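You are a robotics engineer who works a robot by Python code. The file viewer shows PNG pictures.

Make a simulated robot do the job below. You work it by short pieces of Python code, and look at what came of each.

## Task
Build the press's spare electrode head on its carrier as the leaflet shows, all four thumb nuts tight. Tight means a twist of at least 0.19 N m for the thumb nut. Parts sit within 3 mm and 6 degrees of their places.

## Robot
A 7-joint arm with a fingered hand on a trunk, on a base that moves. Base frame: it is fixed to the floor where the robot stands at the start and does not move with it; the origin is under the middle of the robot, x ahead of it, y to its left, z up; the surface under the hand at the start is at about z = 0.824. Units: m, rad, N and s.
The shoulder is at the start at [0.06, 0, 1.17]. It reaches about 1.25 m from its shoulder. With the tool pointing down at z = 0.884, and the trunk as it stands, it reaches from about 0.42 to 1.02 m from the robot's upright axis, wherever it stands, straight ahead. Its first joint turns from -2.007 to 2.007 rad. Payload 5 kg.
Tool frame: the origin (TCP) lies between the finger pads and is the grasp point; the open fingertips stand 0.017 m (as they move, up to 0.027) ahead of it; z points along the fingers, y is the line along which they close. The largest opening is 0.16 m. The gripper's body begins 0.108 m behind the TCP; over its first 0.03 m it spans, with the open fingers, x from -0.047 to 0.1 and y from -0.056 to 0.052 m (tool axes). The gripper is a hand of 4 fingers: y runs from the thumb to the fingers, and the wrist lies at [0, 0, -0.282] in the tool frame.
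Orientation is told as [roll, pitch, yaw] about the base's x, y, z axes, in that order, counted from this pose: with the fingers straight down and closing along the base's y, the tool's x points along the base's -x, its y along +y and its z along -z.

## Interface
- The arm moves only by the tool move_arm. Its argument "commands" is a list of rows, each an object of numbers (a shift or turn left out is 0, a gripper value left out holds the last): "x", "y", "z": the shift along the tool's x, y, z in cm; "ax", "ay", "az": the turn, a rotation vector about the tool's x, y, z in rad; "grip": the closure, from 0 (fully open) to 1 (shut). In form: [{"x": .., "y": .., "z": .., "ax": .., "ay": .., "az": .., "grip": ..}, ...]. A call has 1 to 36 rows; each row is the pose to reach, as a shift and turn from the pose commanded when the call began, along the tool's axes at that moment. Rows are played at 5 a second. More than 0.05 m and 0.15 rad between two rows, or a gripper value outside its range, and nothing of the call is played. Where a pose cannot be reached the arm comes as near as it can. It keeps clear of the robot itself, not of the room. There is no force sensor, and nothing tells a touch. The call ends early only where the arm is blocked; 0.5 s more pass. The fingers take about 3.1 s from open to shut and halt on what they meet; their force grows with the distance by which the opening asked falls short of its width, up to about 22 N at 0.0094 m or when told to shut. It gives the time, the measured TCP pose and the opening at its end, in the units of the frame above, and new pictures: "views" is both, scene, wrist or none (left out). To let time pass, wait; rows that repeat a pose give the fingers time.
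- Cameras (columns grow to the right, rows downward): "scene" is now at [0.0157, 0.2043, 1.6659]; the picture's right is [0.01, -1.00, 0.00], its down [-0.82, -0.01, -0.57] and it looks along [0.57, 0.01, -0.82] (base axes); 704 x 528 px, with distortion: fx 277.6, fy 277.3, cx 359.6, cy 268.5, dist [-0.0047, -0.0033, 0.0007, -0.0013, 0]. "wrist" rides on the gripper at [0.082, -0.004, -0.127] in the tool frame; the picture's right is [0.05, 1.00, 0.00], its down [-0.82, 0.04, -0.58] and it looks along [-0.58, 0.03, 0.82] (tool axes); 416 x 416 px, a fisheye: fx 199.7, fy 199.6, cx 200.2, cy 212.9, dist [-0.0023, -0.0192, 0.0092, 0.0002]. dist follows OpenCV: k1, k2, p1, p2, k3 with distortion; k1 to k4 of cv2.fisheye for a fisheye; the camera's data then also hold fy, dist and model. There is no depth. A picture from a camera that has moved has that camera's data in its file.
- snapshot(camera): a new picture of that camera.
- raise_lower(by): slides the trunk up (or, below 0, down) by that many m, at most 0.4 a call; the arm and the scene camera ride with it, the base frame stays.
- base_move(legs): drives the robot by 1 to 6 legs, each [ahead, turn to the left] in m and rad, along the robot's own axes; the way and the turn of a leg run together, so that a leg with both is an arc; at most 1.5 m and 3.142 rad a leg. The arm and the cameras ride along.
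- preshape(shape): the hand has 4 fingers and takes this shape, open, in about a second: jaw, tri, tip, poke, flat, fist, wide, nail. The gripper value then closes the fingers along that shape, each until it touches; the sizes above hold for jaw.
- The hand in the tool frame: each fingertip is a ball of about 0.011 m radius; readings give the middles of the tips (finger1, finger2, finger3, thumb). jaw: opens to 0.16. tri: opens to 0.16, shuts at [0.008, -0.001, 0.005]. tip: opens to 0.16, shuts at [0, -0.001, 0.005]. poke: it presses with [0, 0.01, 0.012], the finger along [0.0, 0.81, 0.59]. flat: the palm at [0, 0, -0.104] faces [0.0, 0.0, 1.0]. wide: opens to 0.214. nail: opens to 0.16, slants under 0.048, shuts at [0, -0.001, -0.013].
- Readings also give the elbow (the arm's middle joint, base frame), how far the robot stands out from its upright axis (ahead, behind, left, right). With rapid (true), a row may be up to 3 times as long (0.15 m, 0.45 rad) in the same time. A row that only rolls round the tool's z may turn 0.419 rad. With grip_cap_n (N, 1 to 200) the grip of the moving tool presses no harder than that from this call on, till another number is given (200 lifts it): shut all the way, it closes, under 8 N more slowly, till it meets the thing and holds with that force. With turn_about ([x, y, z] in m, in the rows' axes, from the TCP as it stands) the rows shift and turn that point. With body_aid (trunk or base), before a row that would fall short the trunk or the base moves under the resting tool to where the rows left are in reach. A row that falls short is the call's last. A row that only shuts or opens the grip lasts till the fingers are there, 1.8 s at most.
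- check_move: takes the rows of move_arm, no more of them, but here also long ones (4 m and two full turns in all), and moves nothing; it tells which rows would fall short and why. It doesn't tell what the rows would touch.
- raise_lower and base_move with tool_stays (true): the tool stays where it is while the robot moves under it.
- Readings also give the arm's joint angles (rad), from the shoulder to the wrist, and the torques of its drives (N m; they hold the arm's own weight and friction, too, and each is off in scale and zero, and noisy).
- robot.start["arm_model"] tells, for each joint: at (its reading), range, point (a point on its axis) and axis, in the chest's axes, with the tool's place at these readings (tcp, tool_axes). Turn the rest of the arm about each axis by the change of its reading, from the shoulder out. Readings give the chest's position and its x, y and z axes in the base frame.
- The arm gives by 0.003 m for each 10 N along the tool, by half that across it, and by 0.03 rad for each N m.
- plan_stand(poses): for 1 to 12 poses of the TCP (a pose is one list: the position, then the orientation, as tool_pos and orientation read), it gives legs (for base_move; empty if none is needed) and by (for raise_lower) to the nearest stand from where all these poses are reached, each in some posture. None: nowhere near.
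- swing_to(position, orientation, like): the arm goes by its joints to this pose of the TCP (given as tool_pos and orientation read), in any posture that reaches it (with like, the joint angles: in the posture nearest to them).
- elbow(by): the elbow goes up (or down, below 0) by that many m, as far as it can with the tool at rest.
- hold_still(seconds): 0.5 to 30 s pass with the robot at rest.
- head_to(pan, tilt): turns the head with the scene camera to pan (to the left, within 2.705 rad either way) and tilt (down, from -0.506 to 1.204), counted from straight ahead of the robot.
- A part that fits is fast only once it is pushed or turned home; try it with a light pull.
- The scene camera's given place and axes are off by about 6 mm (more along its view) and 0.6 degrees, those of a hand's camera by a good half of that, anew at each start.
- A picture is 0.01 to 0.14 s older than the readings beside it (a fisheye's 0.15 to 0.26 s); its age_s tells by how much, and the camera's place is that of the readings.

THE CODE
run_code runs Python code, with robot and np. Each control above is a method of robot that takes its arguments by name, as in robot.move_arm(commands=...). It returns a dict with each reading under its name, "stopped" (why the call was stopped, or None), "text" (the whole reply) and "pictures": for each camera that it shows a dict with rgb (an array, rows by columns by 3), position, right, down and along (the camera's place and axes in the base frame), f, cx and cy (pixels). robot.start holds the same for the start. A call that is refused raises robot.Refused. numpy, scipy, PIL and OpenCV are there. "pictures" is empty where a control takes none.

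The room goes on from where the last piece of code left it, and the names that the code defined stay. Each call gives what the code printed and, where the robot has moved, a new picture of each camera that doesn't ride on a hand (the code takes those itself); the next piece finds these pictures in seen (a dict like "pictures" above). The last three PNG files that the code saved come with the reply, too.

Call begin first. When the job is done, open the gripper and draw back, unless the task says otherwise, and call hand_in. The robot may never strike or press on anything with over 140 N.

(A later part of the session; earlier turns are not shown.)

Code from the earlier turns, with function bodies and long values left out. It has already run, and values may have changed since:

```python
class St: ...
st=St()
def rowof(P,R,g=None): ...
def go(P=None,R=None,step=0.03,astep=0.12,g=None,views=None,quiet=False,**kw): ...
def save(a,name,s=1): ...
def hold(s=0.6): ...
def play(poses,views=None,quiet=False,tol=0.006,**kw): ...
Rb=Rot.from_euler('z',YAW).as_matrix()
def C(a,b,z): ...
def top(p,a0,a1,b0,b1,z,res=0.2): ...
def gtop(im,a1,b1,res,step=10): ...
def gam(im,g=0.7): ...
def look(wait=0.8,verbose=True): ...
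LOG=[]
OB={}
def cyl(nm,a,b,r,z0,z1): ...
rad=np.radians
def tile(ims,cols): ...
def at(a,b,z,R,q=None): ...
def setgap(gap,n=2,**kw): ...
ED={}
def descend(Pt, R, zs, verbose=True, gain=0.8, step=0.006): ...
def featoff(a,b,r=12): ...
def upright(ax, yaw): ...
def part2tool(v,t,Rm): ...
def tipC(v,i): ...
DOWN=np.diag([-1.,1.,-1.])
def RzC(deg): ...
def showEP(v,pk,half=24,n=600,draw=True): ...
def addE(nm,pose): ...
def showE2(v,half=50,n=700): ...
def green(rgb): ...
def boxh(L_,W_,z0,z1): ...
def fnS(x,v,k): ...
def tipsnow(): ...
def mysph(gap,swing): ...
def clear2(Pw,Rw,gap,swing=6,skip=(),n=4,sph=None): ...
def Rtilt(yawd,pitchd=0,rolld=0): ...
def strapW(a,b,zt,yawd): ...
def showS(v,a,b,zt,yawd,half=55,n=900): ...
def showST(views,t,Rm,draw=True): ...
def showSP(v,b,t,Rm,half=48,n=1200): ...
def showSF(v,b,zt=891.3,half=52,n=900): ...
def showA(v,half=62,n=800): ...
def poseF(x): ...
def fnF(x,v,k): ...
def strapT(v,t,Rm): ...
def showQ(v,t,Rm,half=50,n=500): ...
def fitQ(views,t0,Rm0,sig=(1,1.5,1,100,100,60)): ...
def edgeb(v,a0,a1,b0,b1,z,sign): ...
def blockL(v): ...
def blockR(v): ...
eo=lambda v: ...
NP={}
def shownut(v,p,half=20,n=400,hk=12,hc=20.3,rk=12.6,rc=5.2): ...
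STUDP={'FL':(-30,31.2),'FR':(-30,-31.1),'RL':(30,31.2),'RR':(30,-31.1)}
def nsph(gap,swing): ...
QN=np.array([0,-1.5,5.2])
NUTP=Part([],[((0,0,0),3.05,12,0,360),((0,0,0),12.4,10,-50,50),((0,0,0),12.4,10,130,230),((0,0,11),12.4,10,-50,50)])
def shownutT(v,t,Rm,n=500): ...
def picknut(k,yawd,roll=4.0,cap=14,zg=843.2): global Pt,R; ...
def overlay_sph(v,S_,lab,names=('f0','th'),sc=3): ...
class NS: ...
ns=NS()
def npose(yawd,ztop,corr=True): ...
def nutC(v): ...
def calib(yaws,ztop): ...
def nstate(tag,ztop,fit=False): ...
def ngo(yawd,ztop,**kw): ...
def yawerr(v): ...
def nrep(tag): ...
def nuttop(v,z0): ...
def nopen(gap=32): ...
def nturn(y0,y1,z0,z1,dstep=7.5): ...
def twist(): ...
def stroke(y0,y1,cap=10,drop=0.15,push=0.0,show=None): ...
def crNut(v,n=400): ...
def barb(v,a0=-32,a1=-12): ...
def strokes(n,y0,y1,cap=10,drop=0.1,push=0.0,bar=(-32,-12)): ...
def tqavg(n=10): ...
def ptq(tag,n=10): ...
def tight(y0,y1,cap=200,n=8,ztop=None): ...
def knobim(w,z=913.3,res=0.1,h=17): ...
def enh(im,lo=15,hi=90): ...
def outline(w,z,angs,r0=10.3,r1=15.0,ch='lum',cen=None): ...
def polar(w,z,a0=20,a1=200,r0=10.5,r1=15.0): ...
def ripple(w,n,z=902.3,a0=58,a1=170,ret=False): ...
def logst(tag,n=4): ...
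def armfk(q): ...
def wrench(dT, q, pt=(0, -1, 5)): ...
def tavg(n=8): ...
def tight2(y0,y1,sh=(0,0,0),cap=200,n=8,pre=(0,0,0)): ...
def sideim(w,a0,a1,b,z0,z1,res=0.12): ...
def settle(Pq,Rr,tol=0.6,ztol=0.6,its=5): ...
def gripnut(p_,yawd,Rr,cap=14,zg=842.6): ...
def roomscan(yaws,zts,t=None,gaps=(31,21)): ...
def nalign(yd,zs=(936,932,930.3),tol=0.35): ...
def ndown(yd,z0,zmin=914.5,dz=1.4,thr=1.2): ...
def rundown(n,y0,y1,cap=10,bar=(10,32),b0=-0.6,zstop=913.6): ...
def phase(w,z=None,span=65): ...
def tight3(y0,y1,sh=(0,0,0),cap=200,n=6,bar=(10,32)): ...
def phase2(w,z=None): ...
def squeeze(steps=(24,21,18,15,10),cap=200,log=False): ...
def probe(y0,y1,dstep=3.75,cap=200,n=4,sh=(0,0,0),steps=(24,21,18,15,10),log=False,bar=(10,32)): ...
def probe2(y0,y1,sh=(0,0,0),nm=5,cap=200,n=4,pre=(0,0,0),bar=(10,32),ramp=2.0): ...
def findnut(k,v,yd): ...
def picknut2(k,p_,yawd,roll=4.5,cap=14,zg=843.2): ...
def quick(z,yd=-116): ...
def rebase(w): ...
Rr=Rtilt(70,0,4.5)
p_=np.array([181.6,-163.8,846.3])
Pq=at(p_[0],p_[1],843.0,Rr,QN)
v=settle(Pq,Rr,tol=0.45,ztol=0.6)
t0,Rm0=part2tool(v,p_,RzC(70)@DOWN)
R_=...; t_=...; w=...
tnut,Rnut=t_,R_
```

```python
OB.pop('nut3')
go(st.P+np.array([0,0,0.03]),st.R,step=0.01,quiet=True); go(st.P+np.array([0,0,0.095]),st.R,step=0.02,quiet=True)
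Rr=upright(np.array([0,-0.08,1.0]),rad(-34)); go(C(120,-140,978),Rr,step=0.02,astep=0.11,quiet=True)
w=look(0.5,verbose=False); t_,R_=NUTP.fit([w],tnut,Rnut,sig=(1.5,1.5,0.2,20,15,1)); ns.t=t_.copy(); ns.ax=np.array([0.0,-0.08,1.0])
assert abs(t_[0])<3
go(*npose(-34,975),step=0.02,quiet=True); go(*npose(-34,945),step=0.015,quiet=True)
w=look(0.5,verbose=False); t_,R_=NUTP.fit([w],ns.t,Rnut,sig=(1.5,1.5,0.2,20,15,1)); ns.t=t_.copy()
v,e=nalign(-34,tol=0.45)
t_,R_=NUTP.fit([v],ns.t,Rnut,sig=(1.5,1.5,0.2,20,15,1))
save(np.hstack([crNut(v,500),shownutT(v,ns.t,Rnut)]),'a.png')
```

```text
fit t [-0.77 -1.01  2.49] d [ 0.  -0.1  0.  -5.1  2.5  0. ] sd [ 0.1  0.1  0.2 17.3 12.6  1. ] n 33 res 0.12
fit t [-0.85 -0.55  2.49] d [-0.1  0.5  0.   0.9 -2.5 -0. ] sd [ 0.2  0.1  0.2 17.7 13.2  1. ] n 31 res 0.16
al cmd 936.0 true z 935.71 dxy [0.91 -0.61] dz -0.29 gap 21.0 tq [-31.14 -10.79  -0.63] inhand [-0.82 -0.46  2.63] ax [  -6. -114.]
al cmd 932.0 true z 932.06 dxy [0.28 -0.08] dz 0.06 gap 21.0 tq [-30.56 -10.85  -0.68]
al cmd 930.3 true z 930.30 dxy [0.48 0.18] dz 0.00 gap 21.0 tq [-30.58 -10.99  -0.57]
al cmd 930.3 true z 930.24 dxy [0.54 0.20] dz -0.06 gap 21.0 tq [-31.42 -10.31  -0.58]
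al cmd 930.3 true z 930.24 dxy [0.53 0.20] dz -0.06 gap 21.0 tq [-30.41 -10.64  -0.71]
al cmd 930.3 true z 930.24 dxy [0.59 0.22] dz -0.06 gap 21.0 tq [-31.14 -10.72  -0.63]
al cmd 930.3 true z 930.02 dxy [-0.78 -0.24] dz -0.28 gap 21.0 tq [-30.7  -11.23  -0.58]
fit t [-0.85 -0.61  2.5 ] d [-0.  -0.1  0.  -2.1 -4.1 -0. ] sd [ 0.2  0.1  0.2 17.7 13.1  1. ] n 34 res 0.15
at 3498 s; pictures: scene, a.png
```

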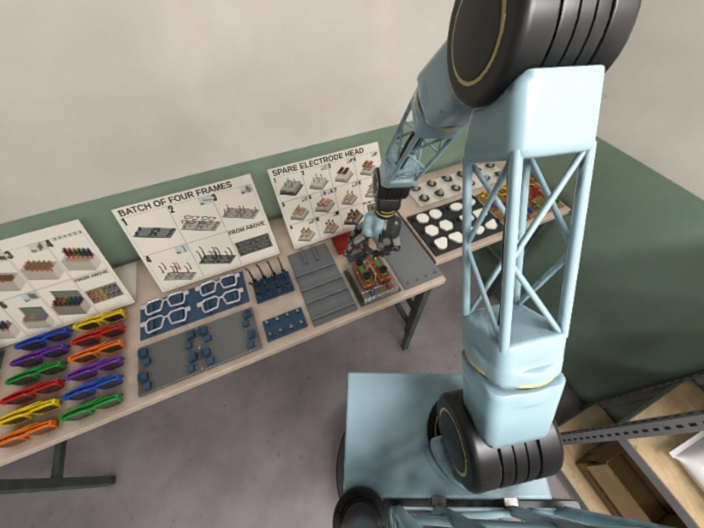

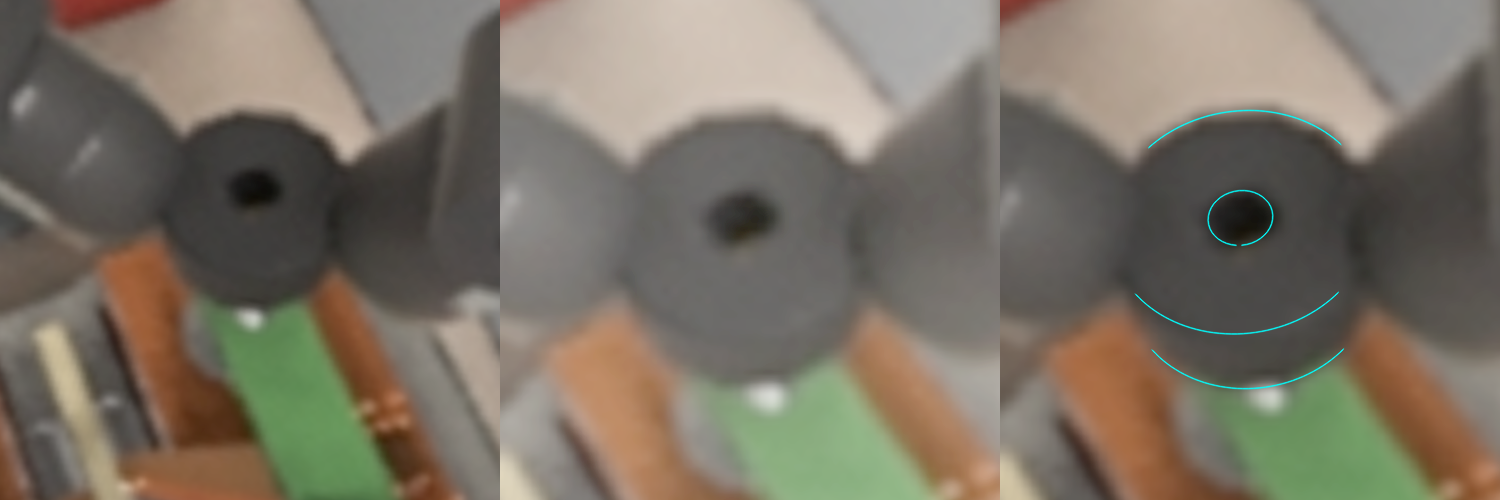

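```python
v,e=ndown(-34,930.3,zmin=915.0,thr=1.1)
print(barb(v,10,32),barb(v,-32,-12))
save(np.hstack([crNut(v,500),shownutT(v,ns.t,Rnut)]),'a.png')
```

```text
dn cmd 928.9 true z 928.77 dxy [-0.61 -0.19] dz -0.13 gap 21.0 tq [-31.17 -11.31  -0.62] inhand [-0.74 -0.57  2.54] ax [-16. -96.]
dn cmd 927.5 true z 927.20 dxy [-0.25 -0.11] dz -0.30 gap 21.0 tq [-30.83 -11.13  -0.64] inhand [-0.52 -0.57  2.43] ax [ -34. -101.]
dn cmd 926.1 true z 925.95 dxy [0.00 0.04] dz -0.15 gap 21.0 tq [-31.21 -10.08  -0.72] inhand [-0.74 -0.66  2.69] ax [-29. -94.]
dn cmd 924.7 true z 924.30 dxy [0.24 0.19] dz -0.40 gap 21.0 tq [-31.13 -10.6   -0.65] inhand [-0.64 -0.72  2.53] ax [-28. -89.]
dn cmd 923.3 true z 923.20 dxy [0.41 0.23] dz -0.10 gap 21.0 tq [-31.33  -9.9   -0.64] inhand [-0.61 -0.69  2.49] ax [-26. -90.]
dn cmd 921.9 true z 921.43 dxy [0.36 0.35] dz -0.47 gap 21.0 tq [-32.08 -10.3   -0.62] inhand [-0.71 -0.69  2.58] ax [-23. -90.]
dn cmd 920.5 true z 920.43 dxy [0.62 0.31] dz -0.07 gap 21.3 tq [-31.68 -10.52  -0.65] inhand [-0.64 -0.82  2.55] ax [-32. -92.]
dn cmd 919.1 true z 918.48 dxy [0.06 -0.35] dz -0.62 gap 21.3 tq [-31.47 -10.64  -0.67] inhand [-0.69 -0.87  2.59] ax [-25. -86.]
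dn cmd 917.7 true z 916.73 dxy [-0.46 0.44] dz -0.97 gap 21.3 tq [-31.5  -10.14  -0.53] inhand [-0.49 -0.85  2.34] ax [-56. -84.]
dn cmd 916.3 true z 916.07 dxy [0.17 0.38] dz -0.23 gap 21.4 tq [-30.81  -9.59  -0.68] inhand [-0.83 -0.86  2.27] ax [-32. -66.]
dn cmd 914.9 true z 915.22 dxy [-0.14 0.38] dz 0.32 gap 21.8 tq [-28.25  -7.53  -0.65] inhand [-1.31 -0.78  2.26] ax [-32. -70.]
-0.3 -0.4
at 3510 s; pictures: scene, a.png
```

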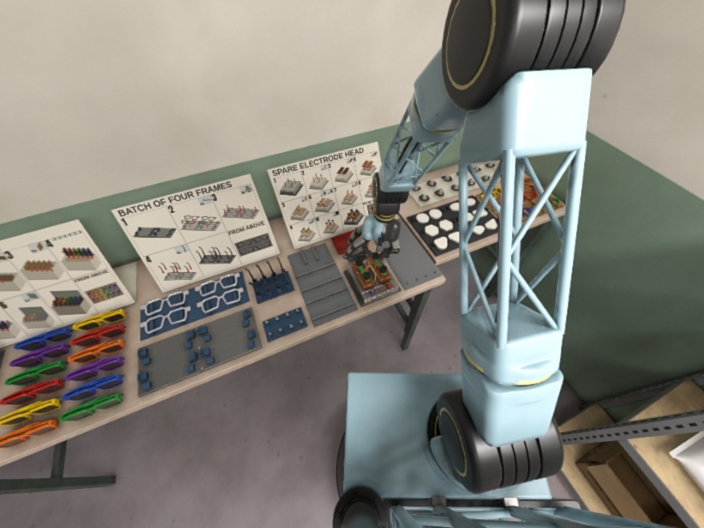

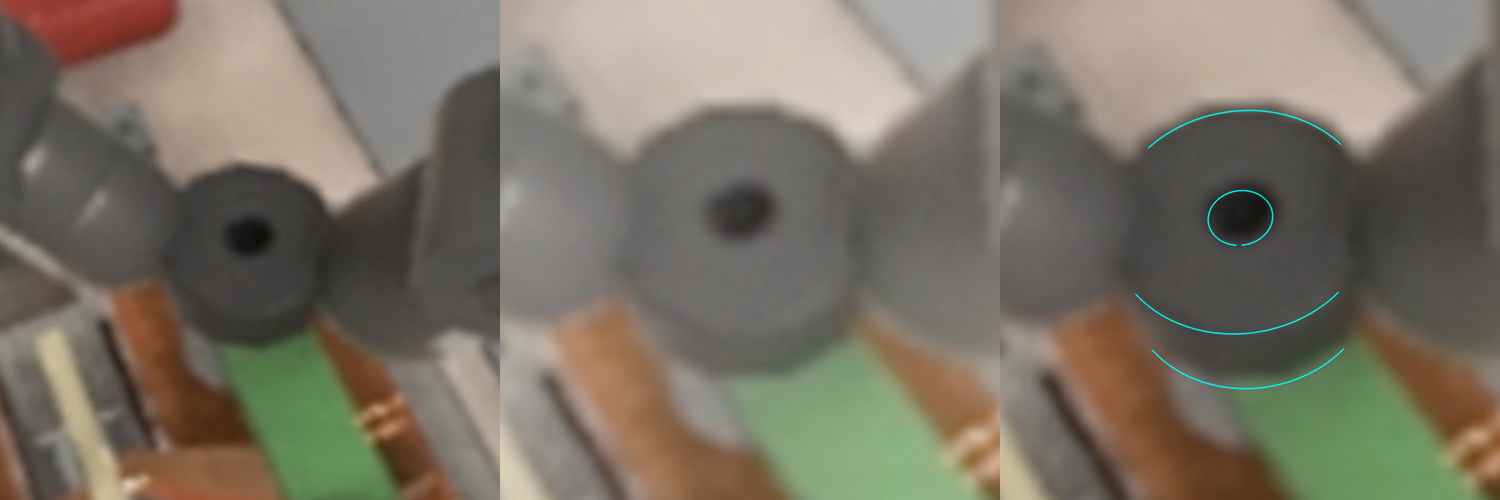

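```python
nturn(-34,-64,915.3,915.5); ns.turned=30; v=nrep('turn1'); ns.top=916.4
ns.t=np.array([-0.3,-1.0,2.3])
vs=strokes(5,-34,-65,cap=10,drop=0.09,push=0.8,bar=(10,32))
print([phase2(w,ns.top)[0] for w in vs])
save(tile([crNut(w,300) for w in vs],5),'b.png')
```

```text
turn1 cmd 915.5 true z 915.48 dxy [0.01 0.04] dz -0.02 gap 21.9 tq [-28.99  -8.07  -0.5 ] inhand [-2.02 -0.59  2.75] ax [ 23. -79.]
      yaw -64 err vis -0.5 read -2.1 mrad  tips f [-0.9 19.3  6.3] th [ -0.1 -22.    2.3]
top 916.67 (off 0.19) est 916.45 | turned 61 | gap 23.0->23.4 | twist -5.7->-3.7 mrad tq7 -0.56->-0.61 [-0.4 -0.5]
      barrier -0.6 tips z 912.7 911.4 mid [ 28.7 -29.5]
top 916.75 (off 0.06) est 916.51 | turned 92 | gap 23.5->23.4 | twist -10.7->-2.7 mrad tq7 -0.76->-0.56 [0.2 0.7]
      barrier -0.6 tips z 914.9 911.9 mid [ 28.7 -30.1]
top 916.66 (off 0.02) est 916.49 | turned 123 | gap 21.5->21.3 | twist -4.7->-4.7 mrad tq7 -0.68->-0.73 [-0.1  0. ]
      barrier -0.6 tips z 914.8 912.0 mid [ 28.8 -29.9]
top 916.62 (off 0.06) est 916.46 | turned 154 | gap 22.4->22.2 | twist -3.7->-7.7 mrad tq7 -0.60->-0.74 [ 0.1 -0.1]
      barrier -0.6 tips z 914.3 912.0 mid [ 28.8 -30.3]
top 916.29 (off 0.05) est 916.29 | turned 185 | gap 21.4->21.0 | twist -2.7->-7.7 mrad tq7 -0.81->-0.71 [-0.2  0. ]
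      barrier -0.6 tips z 914.4 912.5 mid [ 27.3 -30.2]
[16.4, 13.9, 19.0, 19.4, 16.8]
at 3545 s; pictures: scene, b.png
```

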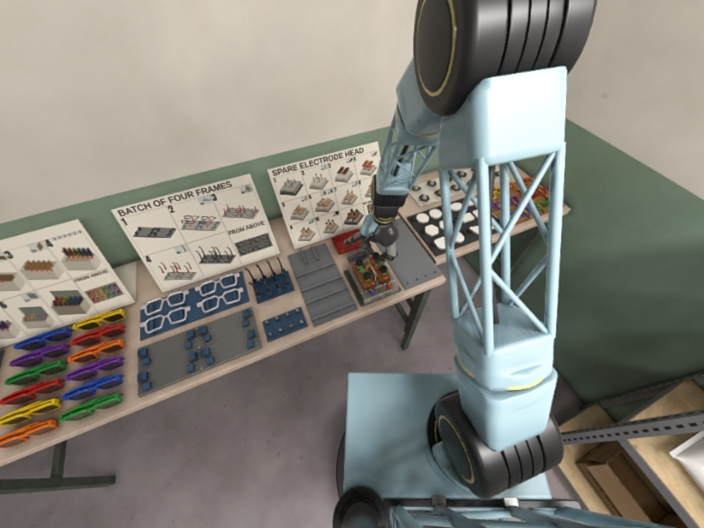

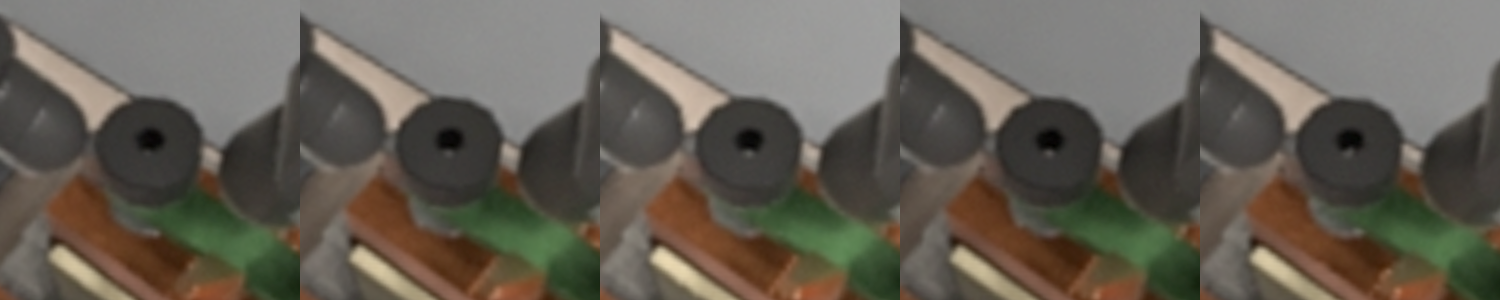

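```python
ns.adj+=np.array([1.0,-0.9])
vs=rundown(20,-34,-65,b0=-0.6)
print([phase2(w,z)[0] for w,z in zip(vs,ns.hist[-len(vs):])])
save(tile([crNut(w,300) for w in vs[::2]],5),'b.png')
```

```text
216: top 916.3 tq -0.62 bar -0.6 tz 914.6/911.5
247: top 916.4 tq -0.73 bar -0.6 tz 914.5/913.7
278: top 916.3 tq -0.61 bar -0.7 tz 914.3/912.0
309: top 916.2 tq -0.83 bar -0.7 tz 914.5/912.9
340: top 916.0 tq -0.67 bar -0.6 tz 914.3/912.6
371: top 915.9 tq -0.68 bar -0.7 tz 913.6/912.1
402: top 915.6 tq -0.77 bar -0.6 tz 914.7/912.7
433: top 915.7 tq -0.80 bar -0.7 tz 914.1/911.6
464: top 915.6 tq -0.64 bar -0.6 tz 913.8/910.9
495: top 915.6 tq -0.62 bar -0.6 tz 913.3/911.7
526: top 915.5 tq -0.65 bar -0.6 tz 914.0/912.5
557: top 915.4 tq -0.58 bar -0.6 tz 914.6/912.9
588: top 915.6 tq -0.64 bar -0.6 tz 913.3/912.3
619: top 915.2 tq -0.65 bar -0.6 tz 913.2/911.9
650: top 915.2 tq -0.71 bar -0.7 tz 914.3/911.7
681: top 915.3 tq -0.62 bar -0.7 tz 914.4/912.0
712: top 914.8 tq -0.60 bar -0.6 tz 912.4/910.8
743: top 914.8 tq -0.62 bar -0.6 tz 915.4/912.8
774: top 914.9 tq -0.60 bar -0.7 tz 913.9/911.8
805: top 914.8 tq -0.71 bar -0.6 tz 914.3/911.7
est 914.6887076218908 mid [ 29.4 -31.5 913.1]
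[20.2, 19.4, 17.8, 19.3, 18.0, 18.7, 20.3, 18.2, 16.9, 18.6, 22.2, 15.5, 17.6, 20.7, 18.7, 19.5, 20.6, 16.3, 20.3, 17.2]
at 3678 s; pictures: scene, b.png
```

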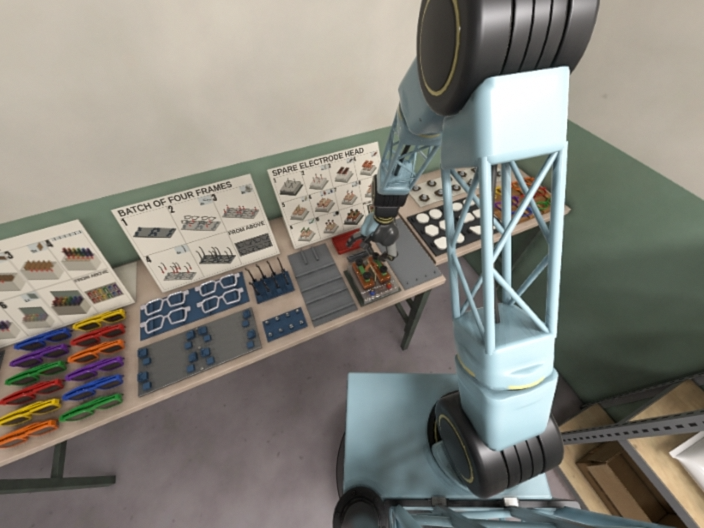

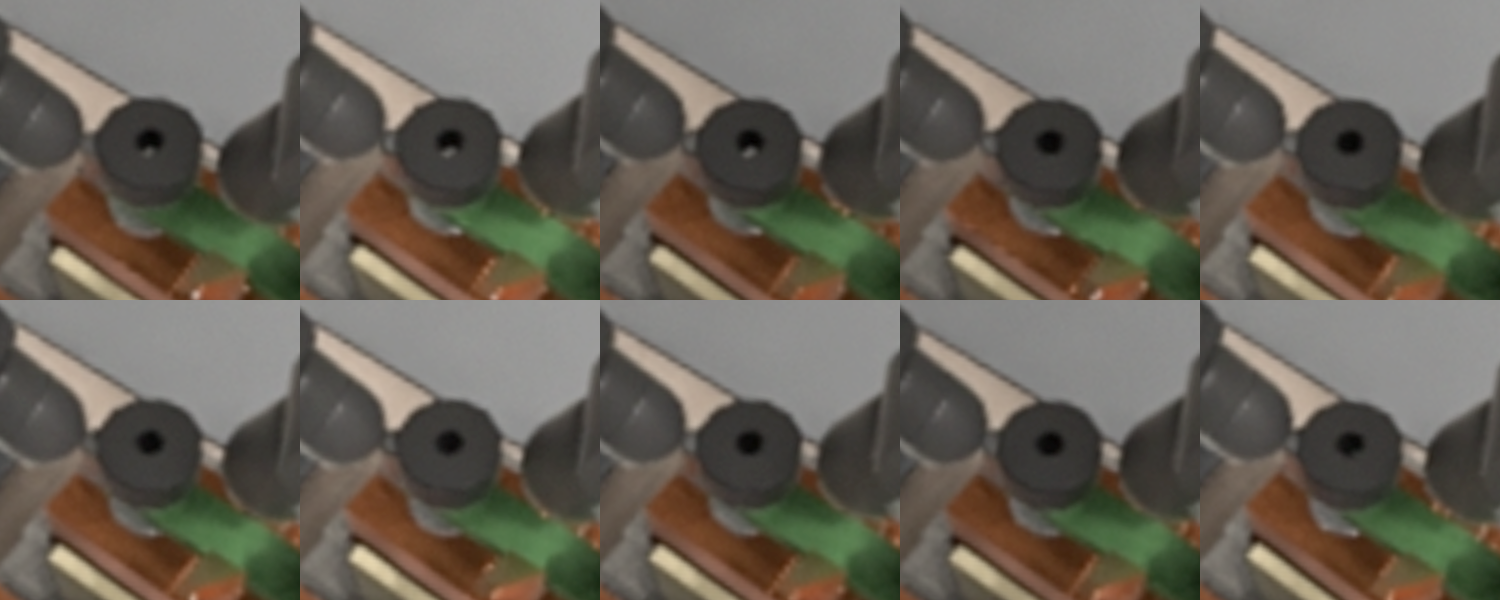

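```python
ns.t=np.array([-0.3,-1.0,1.2]); print(((st.Pm-st.P)@Rb*1000).round(1))
vs=rundown(21,-36,-64,b0=-0.6,zstop=913.15)
print([phase2(w,z)[0] for w,z in zip(vs,ns.hist[-len(vs):])])
save(tile([crNut(w,300) for w in vs[::2]],6),'b.png')
```

```text
[ 0.2  2.3 -1.2]
833: top 914.2 tq -0.61 bar -0.6 tz 914.0/912.0
861: top 914.7 tq -0.60 bar -0.6 tz 913.0/910.4
889: top 914.3 tq -0.60 bar -0.6 tz 913.3/910.0
917: top 914.4 tq -0.67 bar -0.6 tz 912.6/909.8
945: top 914.2 tq -0.66 bar -0.6 tz 911.5/909.3
973: top 914.3 tq -0.63 bar -0.6 tz 913.6/910.3
1001: top 914.3 tq -0.59 bar -0.6 tz 913.4/910.9
1029: top 914.1 tq -0.64 bar -0.6 tz 911.5/911.1
1057: top 914.2 tq -0.64 bar -0.6 tz 911.8/910.7
1085: top 914.2 tq -0.57 bar -0.6 tz 912.6/911.1
1113: top 914.0 tq -0.66 bar -0.6 tz 913.2/910.3
1141: top 913.6 tq -0.62 bar -0.5 tz 911.2/910.1
1169: top 913.6 tq -0.69 bar -0.6 tz 911.0/909.2
1197: top 913.9 tq -0.56 bar -0.6 tz 912.1/908.7
1225: top 913.6 tq -0.69 bar -0.6 tz 911.9/909.5
1253: top 913.5 tq -0.72 bar -0.6 tz 911.6/909.3
1281: top 913.4 tq -0.87 bar -0.6 tz 912.3/910.3
1309: top 913.5 tq -0.55 bar -0.7 tz 911.7/909.8
1337: top 913.2 tq -0.58 bar -0.6 tz 913.8/910.2
1365: top 913.3 tq -0.62 bar -0.7 tz 912.9/910.2
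1393: top 913.3 tq -0.60 bar -0.6 tz 912.4/910.6
est 913.180290142694 mid [ 28.6 -31.6 911.3]
[16.1, 24.2, 22.9, 2.3, 5.6, 4.3, 13.0, 13.6, 18.0, 22.3, 23.4, 27.5, 0.0, 6.3, 7.2, 10.1, 14.1, 14.9, 22.0, 24.8, 2.5]
at 3810 s; pictures: scene, b.png
```

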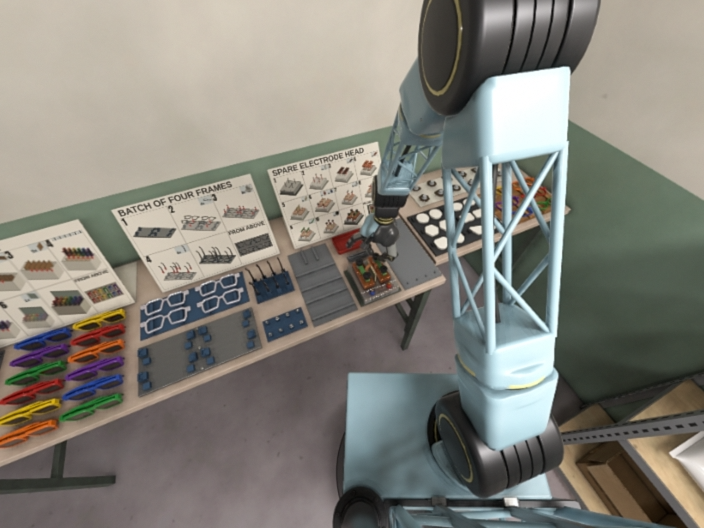

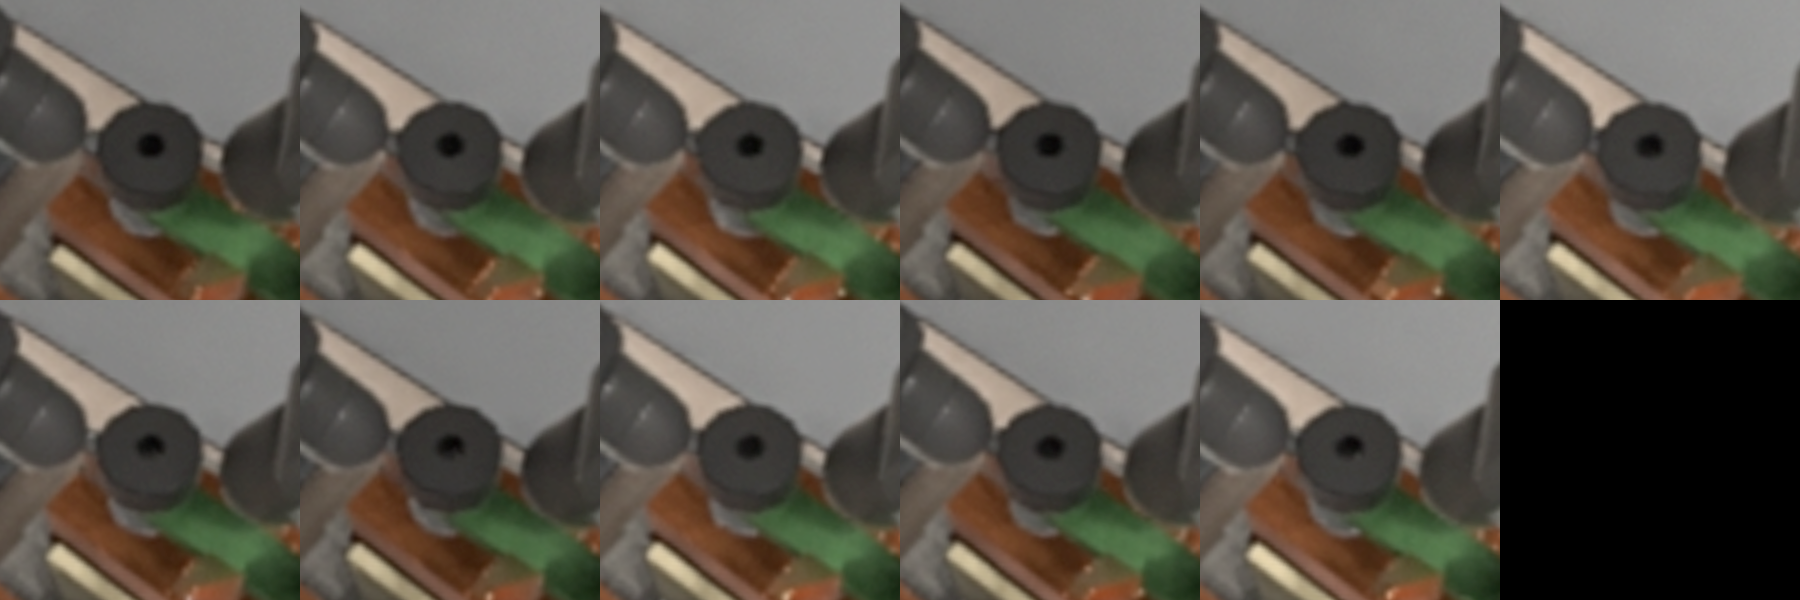

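```python
ns.t=np.array([-0.3,-1.0,0.4]); ns.top=913.1; ns.adj+=np.array([0.5,0.5])
for i in range(4):
    Ms=probe2(-36,-65,sh=(0,-2,0),nm=4,n=4)
    if max(Ms)>0.3: break
w=LOG[-1]; print([tipC(w,i).round(1) for i in (1,3)]); save(crNut(w,600),'a.png')
```

```text
sh (0, -2, 0) pre (0, 0, 0)
  -43 ph  1.1 al  -1 Mz 0.063 Fxy [-1.8  2.2] gap 20.8 f [20.8  6.2] th [-22.2   3.8] idle [95. 98.]
  -50 ph 25.5 al   1 Mz 0.097 Fxy [-2.6  5.5] gap 20.8 f [20.8  6.2] th [-22.7   2.8] idle [95. 98.]
  -58 ph 20.9 al   4 Mz 0.111 Fxy [-2.4  4.4] gap 21.2 f [20.8  6.2] th [-22.7   2.8] idle [95. 98.]
  -65 ph 19.0 al   9 Mz 0.106 Fxy [-1.9  5.9] gap 20.3 f [20.8  6.2] th [-20.8   2.5] idle [95. 94.]
  open ph 15.3 bar -0.6 top 913.02 max 0.111
sh (0, -2, 0) pre (0, 0, 0)
  -43 ph 13.3 al  12 Mz 0.064 Fxy [-1.   1.6] gap 19.5 f [19.7  6.2] th [-21.4   4.6] idle [95. 94.]
  -50 ph  3.9 al   9 Mz 0.134 Fxy [0.3 4.4] gap 19.2 f [19.7  6.2] th [-21.4   4.6] idle [95. 94.]
  -58 ph 25.8 al   9 Mz 0.129 Fxy [-0.2  3. ] gap 19.2 f [19.7  6.2] th [-21.    2.9] idle [95. 94.]
  -65 ph 20.1 al  10 Mz 0.181 Fxy [1.9 5.1] gap 19.2 f [19.7  6.2] th [-19.5   3.2] idle [95. 94.]
  open ph 20.3 bar -0.6 top 912.93 max 0.181
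sh (0, -2, 0) pre (0, 0, 0)
  -43 ph 21.6 al -10 Mz 0.050 Fxy [0.6 1.4] gap 22.9 f [21.1  5.2] th [-20.8   2.3] idle [96. 98.]
  -50 ph 23.6 al  -1 Mz 0.102 Fxy [-0.9  3.2] gap 22.7 f [21.1  5.2] th [-19.6   3.2] idle [96. 97.]
  -58 ph 19.3 al   2 Mz 0.106 Fxy [-0.2  3. ] gap 22.5 f [21.1  5.2] th [-19.6   3.2] idle [96. 95.]
  -65 ph 11.8 al   2 Mz 0.161 Fxy [0.3 3.7] gap 22.4 f [21.1  5.2] th [-19.6   3.2] idle [96. 95.]
  open ph 16.1 bar -0.7 top 913.11 max 0.161
sh (0, -2, 0) pre (0, 0, 0)
  -43 ph  8.5 al   7 Mz 0.141 Fxy [0.4 4.1] gap 21.5 f [20.   5.8] th [-22.2   3.1] idle [108.  97.]
  -50 ph  2.6 al   8 Mz 0.232 Fxy [0.8 4.4] gap 21.4 f [20.   5.8] th [-22.2   3.1] idle [108.  97.]
  -58 ph 27.7 al  10 Mz 0.223 Fxy [-0.9  4.4] gap 21.7 f [20.   5.8] th [-22.2   3.1] idle [108.  97.]
  -65 ph 21.0 al  11 Mz 0.210 Fxy [0.8 6.4] gap 21.7 f [20.   5.8] th [-22.2   3.1] idle [108.  97.]
  open ph 19.3 bar -0.6 top 912.82 max 0.232
[array([ 52.7, -19.9, 911.8]), array([  3.5, -42.2, 909.3])]
at 3912 s; pictures: scene, a.png
```

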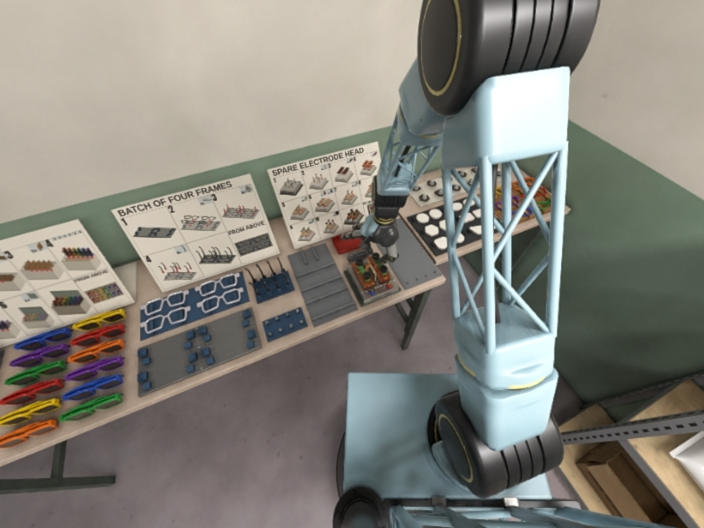

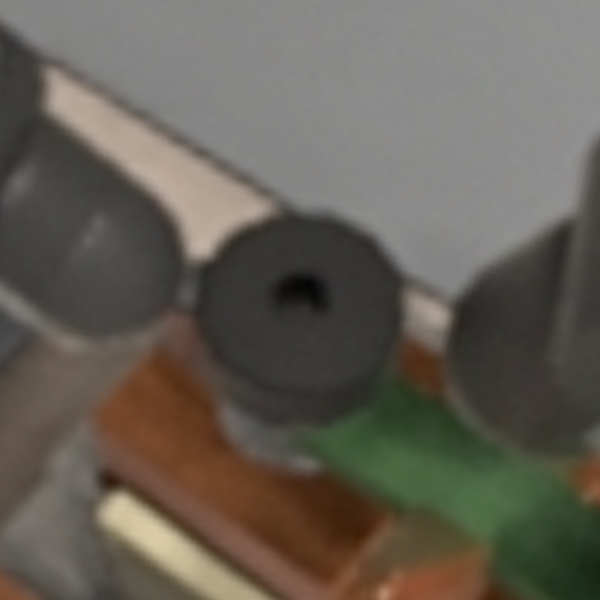

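```python
print(((st.Pm-st.P)@Rb*1000).round(1))
ns.t=np.array([-0.3,-1.0,-0.4]); ns.adj+=np.array([0.7,0.3])
for i in range(4):
    Ms=probe2(-35,-65,sh=(0,-2.5,0),nm=4,n=5); w=LOG[-1]; print([tipC(w,i).round(1) for i in (1,3)])
    if max(Ms)>0.285: break
save(crNut(w,600),'a.png')
```

```text
[-2.   1.  -0.2]
sh (0, -2.5, 0) pre (0, 0, 0)
  -42 ph 18.6 al -14 Mz 0.150 Fxy [-3.1 -0.2] gap 20.5 f [19.4  5.8] th [-22.    3.4] idle [99. 96.]
  -50 ph 20.9 al  -4 Mz 0.267 Fxy [-1.7  2.4] gap 20.3 f [19.4  5.8] th [-21.    3.1] idle [99. 96.]
  -58 ph 18.2 al   1 Mz 0.265 Fxy [-1.8  2.2] gap 20.0 f [19.4  5.8] th [-21.    3.4] idle [99. 96.]
  -65 ph  8.7 al  -1 Mz 0.325 Fxy [-1.5  2.3] gap 20.1 f [19.4  5.8] th [-20.9   4.8] idle [99. 96.]
  open ph 9.6 bar -0.5 top 912.85 max 0.325
[array([ 54.1, -18.8, 910.2]), array([  4.8, -41.9, 907.7])]
at 3940 s; pictures: scene, a.png
```

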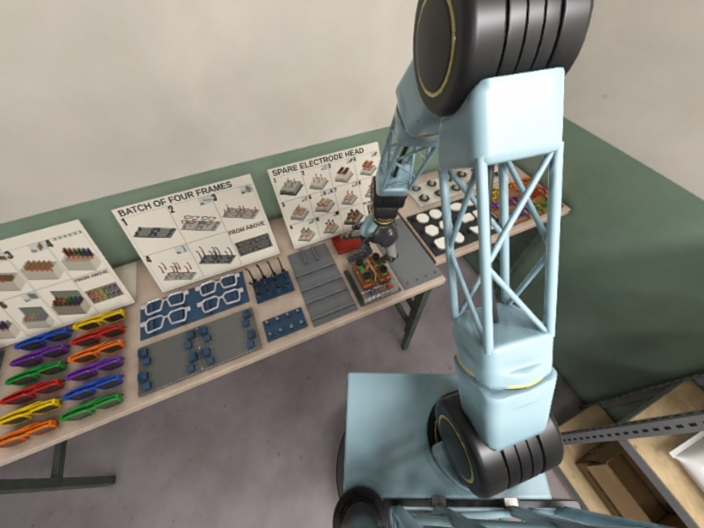

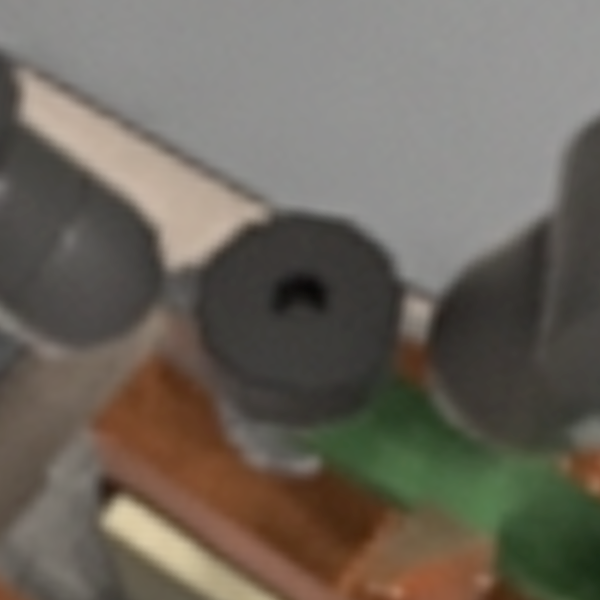

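```python
ns.t=np.array([-0.3,-1.0,0.1])
Ms=probe2(-35,-64,sh=(0,-2.5,0),nm=5,n=6); w=LOG[-1]; print([tipC(w,i).round(1) for i in (1,3)])
save(crNut(w,600),'a.png')
```

```text
sh (0, -2.5, 0) pre (0, 0, 0)
  -41 ph  6.7 al   2 Mz 0.153 Fxy [-2.2  1.4] gap 22.6 f [20.   6.6] th [-21.5   2.2] idle [94. 96.]
  -47 ph  5.3 al   7 Mz 0.172 Fxy [-3.8  2.9] gap 22.3 f [20.   6.6] th [-21.5   2.2] idle [94. 96.]
  -52 ph  5.7 al  13 Mz 0.146 Fxy [-2.9  3. ] gap 21.6 f [20.   4.9] th [-21.1   3. ] idle [94. 95.]
  -58 ph  6.5 al -10 Mz 0.219 Fxy [-1.   2.9] gap 21.5 f [19.9  4.9] th [-21.1   3. ] idle [94. 95.]
  -64 ph  4.5 al  -6 Mz 0.263 Fxy [0.1 3.1] gap 21.4 f [19.9  4.9] th [-21.1   3. ] idle [94. 95.]
  open ph 9.5 bar -0.6 top 912.73 max 0.263
[array([ 54. , -17.6, 911. ]), array([  4.6, -42. , 909.1])]
at 3972 s; pictures: scene, a.png
```

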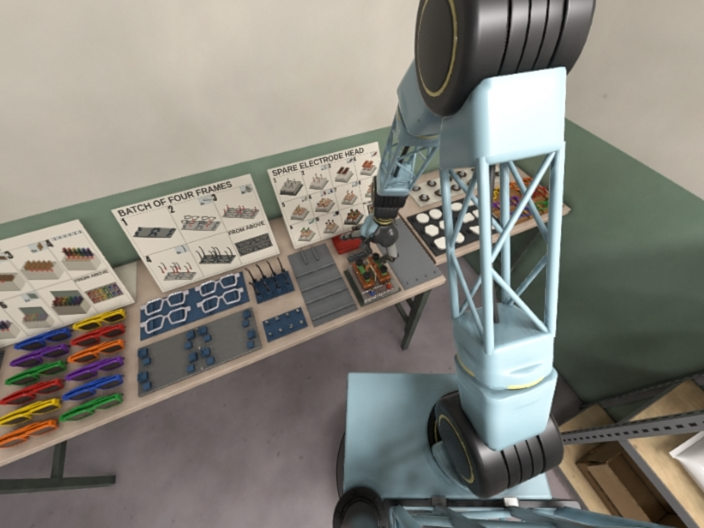

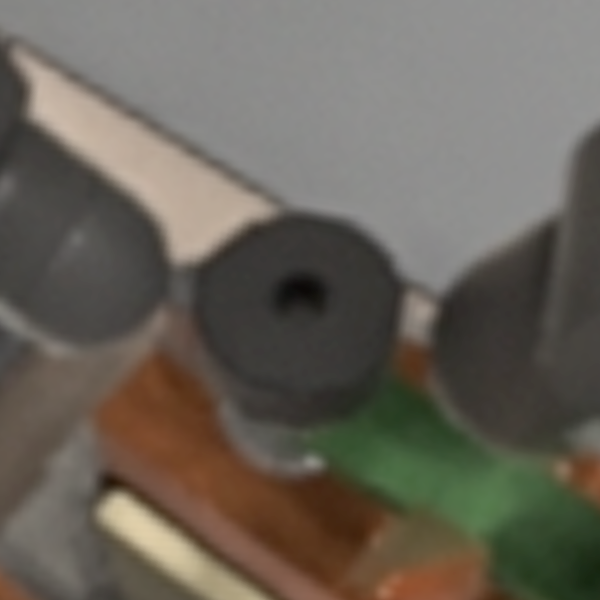

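```python
def nleave():
    go(st.P+np.array([0,0,0.02]),st.R,step=0.006,quiet=True); go(st.P+np.array([0,0,0.045]),st.R,step=0.02,quiet=True)
def nvisit(stud,yaws,ax=-0.03,tz=1.2,top=913.1):
    ns.stud=stud; ns.t=np.array([-0.3,-1.0,tz]); ns.ax=np.array([0,ax,1.0]); ns.cal={}; ns.adj=np.zeros(2); ns.top=top
    roomscan((yaws[0],yaws[2]),(top,))
    nopen(); go(*npose(yaws[1],978,False),quiet=True); look(verbose=False)
    calib([yaws[0],yaws[1],yaws[2],yaws[1],yaws[0]],942)
    for z in (930,922,916,top):
        ngo(yaws[1],z,step=0.004); v,e=nstate('v',z); ns.adj-=0.5*e[:2]
    print([tipC(v,i).round(1) for i in (1,3)],nuttop(v,top)); return v
nleave(); cyl('nutRR',30,-31.1,12.7,892,913.4)
v=nvisit('FL',(-43,-58,-72)); save(crNut(v,600),'a.png'); print(barb(v,10,32),barb(v,-32,-12))
```

```text
top 913.1
    -43 [[(7.1, 'barrier', 'th'), (9.7, 'strapL', 'f0')], [(7.3, 'strapL', 'th'), (7.4, 'barrier', 'th')]]
    -72 [[(5.1, 'eLp', 'f0'), (5.8, 'eLt', 'f0')], [(4.9, 'eLp', 'f0'), (5.6, 'eLt', 'f0')]]
-43 [-0.53  1.51  0.34] [-0.39  0.41 -0.01  2.24  0.07  0.47 -0.93]
-58 [1.1  1.28 0.96] [-0.46  0.41 -0.09  2.24  0.13  0.47 -0.73]
-72 [0.05 1.9  0.55] [-0.52  0.41 -0.16  2.25  0.18  0.47 -0.52]
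-58 [0.32 1.56 0.08] [-0.46  0.41 -0.09  2.24  0.13  0.47 -0.72]
-43 [-1.02  1.7   0.48] [-0.39  0.41 -0.01  2.24  0.07  0.47 -0.93]
v cmd 930.0 true z 929.50 dxy [-0.98 0.74] dz -0.50 gap 33.0 tq [-27.54  -9.98  -0.66]
v cmd 922.0 true z 921.96 dxy [-1.56 -0.33] dz -0.04 gap 33.0 tq [-27.68  -8.95  -0.61]
v cmd 916.0 true z 915.34 dxy [0.58 0.47] dz -0.66 gap 33.0 tq [-28.47  -9.49  -0.65]
v cmd 913.1 true z 913.13 dxy [-1.10 0.16] dz 0.03 gap 33.0 tq [-28.45  -9.57  -0.65]
[array([ -7.6,  46.9, 909. ]), array([-54.1,  17.3, 910. ])] (np.float64(913.1705564379549), np.float64(0.39556358503268246))
-0.7 -0.8
at 3990 s; pictures: scene, a.png
```

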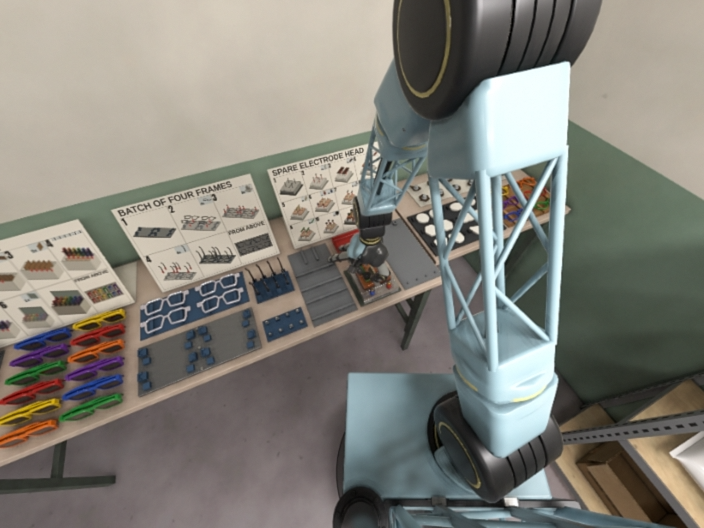

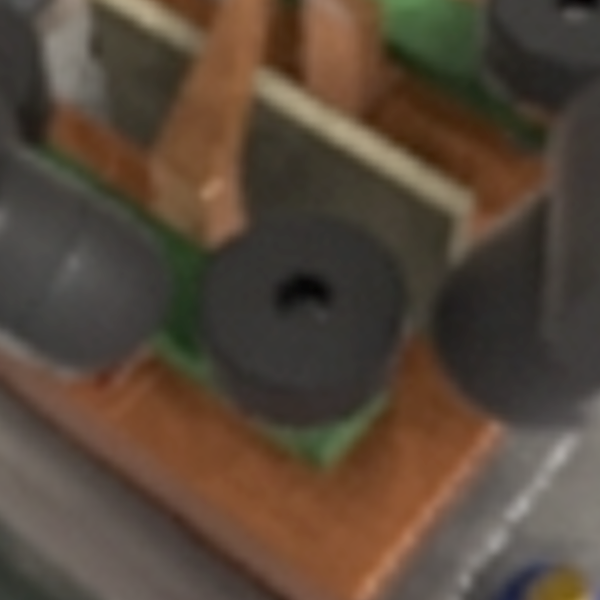

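```python
for i in range(3):
    Ms=probe2(-43,-72,sh=(0,-2.5,0),nm=5,n=6,bar=(-32,-12)); w=LOG[-1]; print([tipC(w,i).round(1) for i in (1,3)])
    if max(Ms)>0.27: break
save(crNut(w,600),'a.png')
```

```text
sh (0, -2.5, 0) pre (0, 0, 0)
  -49 ph  1.6 al   5 Mz 0.070 Fxy [-1.8  2.7] gap 21.5 f [18.   6.2] th [-24.2   3.2] idle [ 94. 105.]
  -55 ph  5.1 al  15 Mz 0.130 Fxy [-1.8  4.7] gap 21.4 f [18.   6.2] th [-23.8   3.3] idle [ 94. 105.]
  -60 ph  2.6 al -12 Mz 0.191 Fxy [1.1 6.5] gap 21.2 f [18.   6.2] th [-23.8   3.3] idle [ 94. 105.]
  -66 ph  2.1 al  -7 Mz 0.283 Fxy [1.5 6. ] gap 21.6 f [18.   6.2] th [-23.8   3.3] idle [ 94. 105.]
  -72 ph 24.9 al  -8 Mz 0.286 Fxy [2.2 6. ] gap 21.6 f [18.   6.2] th [-23.8   3.3] idle [ 94. 106.]
  open ph 5.3 bar -0.7 top 913.52 max 0.286
[array([ -2.1,  39.1, 909.1]), array([-54.7,  22. , 909.3])]
at 4022 s; pictures: scene, a.png
```

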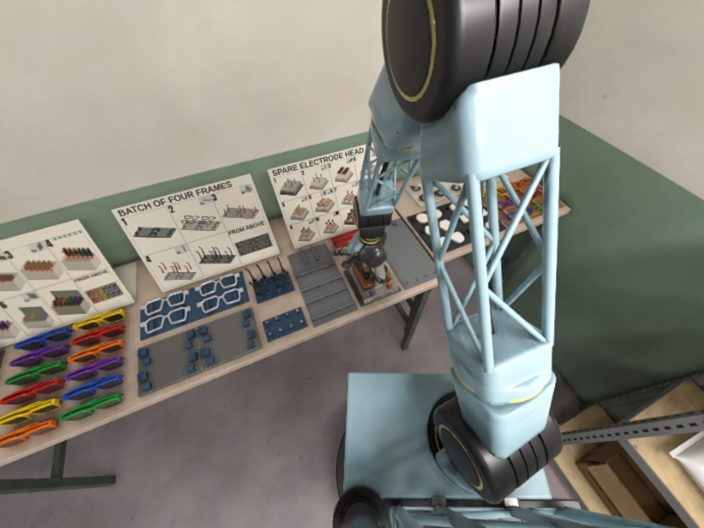

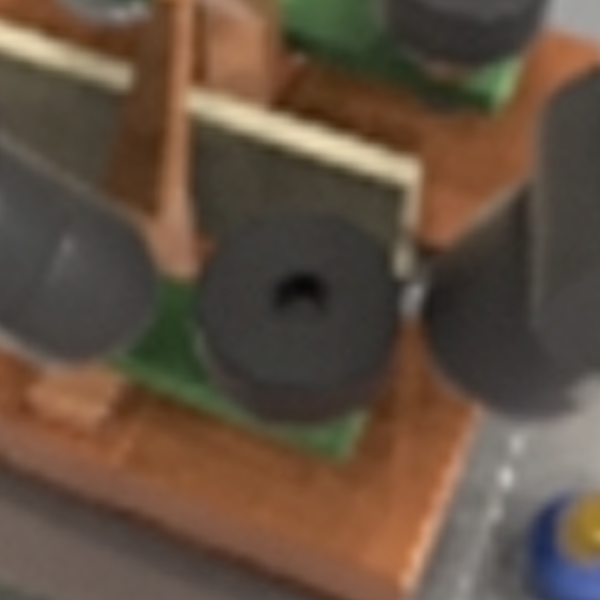

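```python
nleave()
v=nvisit('FR',(-109,-123,-137)); print(barb(v,10,32))
for i in range(3):
    Ms=probe2(-109,-137,sh=(0,-2.5,0),nm=5,n=6,bar=(10,32)); w=LOG[-1]; print([tipC(w,i).round(1) for i in (1,3)])
    if max(Ms)>0.26: break
save(crNut(w,600),'a.png')
```

```text
top 913.1
    -109 [[(5.8, 'eRp', 'f0'), (5.8, 'nutRR', 'f0')], [(5.9, 'eRp', 'f0'), (6.0, 'strapR', 'f0')]]
    -137 [[(6.1, 'barrier', 'th'), (9.4, 'strapR', 'f0')], [(6.2, 'barrier', 'th'), (7.4, 'strapR', 'th')]]
-109 [-0.21  1.22  0.06] [-0.55  0.43 -0.32  2.23  0.29  0.48 -0.1 ]
-123 [ 0.27  0.44 -0.1 ] [-0.62  0.44 -0.41  2.23  0.35  0.49  0.09]
-137 [ 0.62  0.94 -0.4 ] [-0.68  0.46 -0.47  2.23  0.4   0.51  0.29]
-123 [ 0.5   1.15 -0.42] [-0.62  0.45 -0.4   2.23  0.35  0.5   0.1 ]
-109 [-0.89  0.72  0.04] [-0.56  0.43 -0.33  2.23  0.29  0.49 -0.1 ]
v cmd 930.0 true z 930.63 dxy [-0.35 0.25] dz 0.63 gap 32.0 tq [-27.36 -10.26  -0.73]
v cmd 922.0 true z 922.35 dxy [0.19 0.23] dz 0.35 gap 32.0 tq [-27.28  -9.66  -0.69]
v cmd 916.0 true z 916.21 dxy [-0.32 0.91] dz 0.21 gap 32.0 tq [-28.19  -9.54  -0.65]
v cmd 913.1 true z 912.93 dxy [0.25 -0.16] dz -0.17 gap 32.0 tq [-27.93  -9.15  -0.59]
[array([ -6.6, -46.4, 909.3]), array([-52.9, -16.2, 910. ])] (np.float64(913.2983993807195), np.float64(0.1177255823458716))
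-0.8
sh (0, -2.5, 0) pre (0, 0, 0)
  -115 ph 25.0 al   5 Mz 0.002 Fxy [-0.7 -1.1] gap 21.6 f [20.1  6.2] th [-23.5   4.8] idle [ 97. 102.]
  -120 ph 26.5 al  12 Mz 0.082 Fxy [0.1 2.6] gap 20.7 f [20.1  6.2] th [-22.1   4.7] idle [ 97. 102.]
  -126 ph 26.1 al -13 Mz 0.108 Fxy [0.2 3.1] gap 20.1 f [20.1  6.2] th [-21.3   2.9] idle [ 95. 102.]
  -131 ph 27.4 al  -6 Mz 0.201 Fxy [0.4 2.7] gap 20.4 f [20.1  6.2] th [-21.3   2.9] idle [ 95. 102.]
  -137 ph 26.4 al  -2 Mz 0.272 Fxy [2.6 2.6] gap 20.4 f [20.1  6.2] th [-21.3   2.9] idle [ 95. 102.]
  open ph 24.5 bar -0.8 top 912.66 max 0.272
[array([-11.2, -52.4, 910. ]), array([-48.1, -11.1, 910.3])]
at 4074 s; pictures: scene, a.png
```

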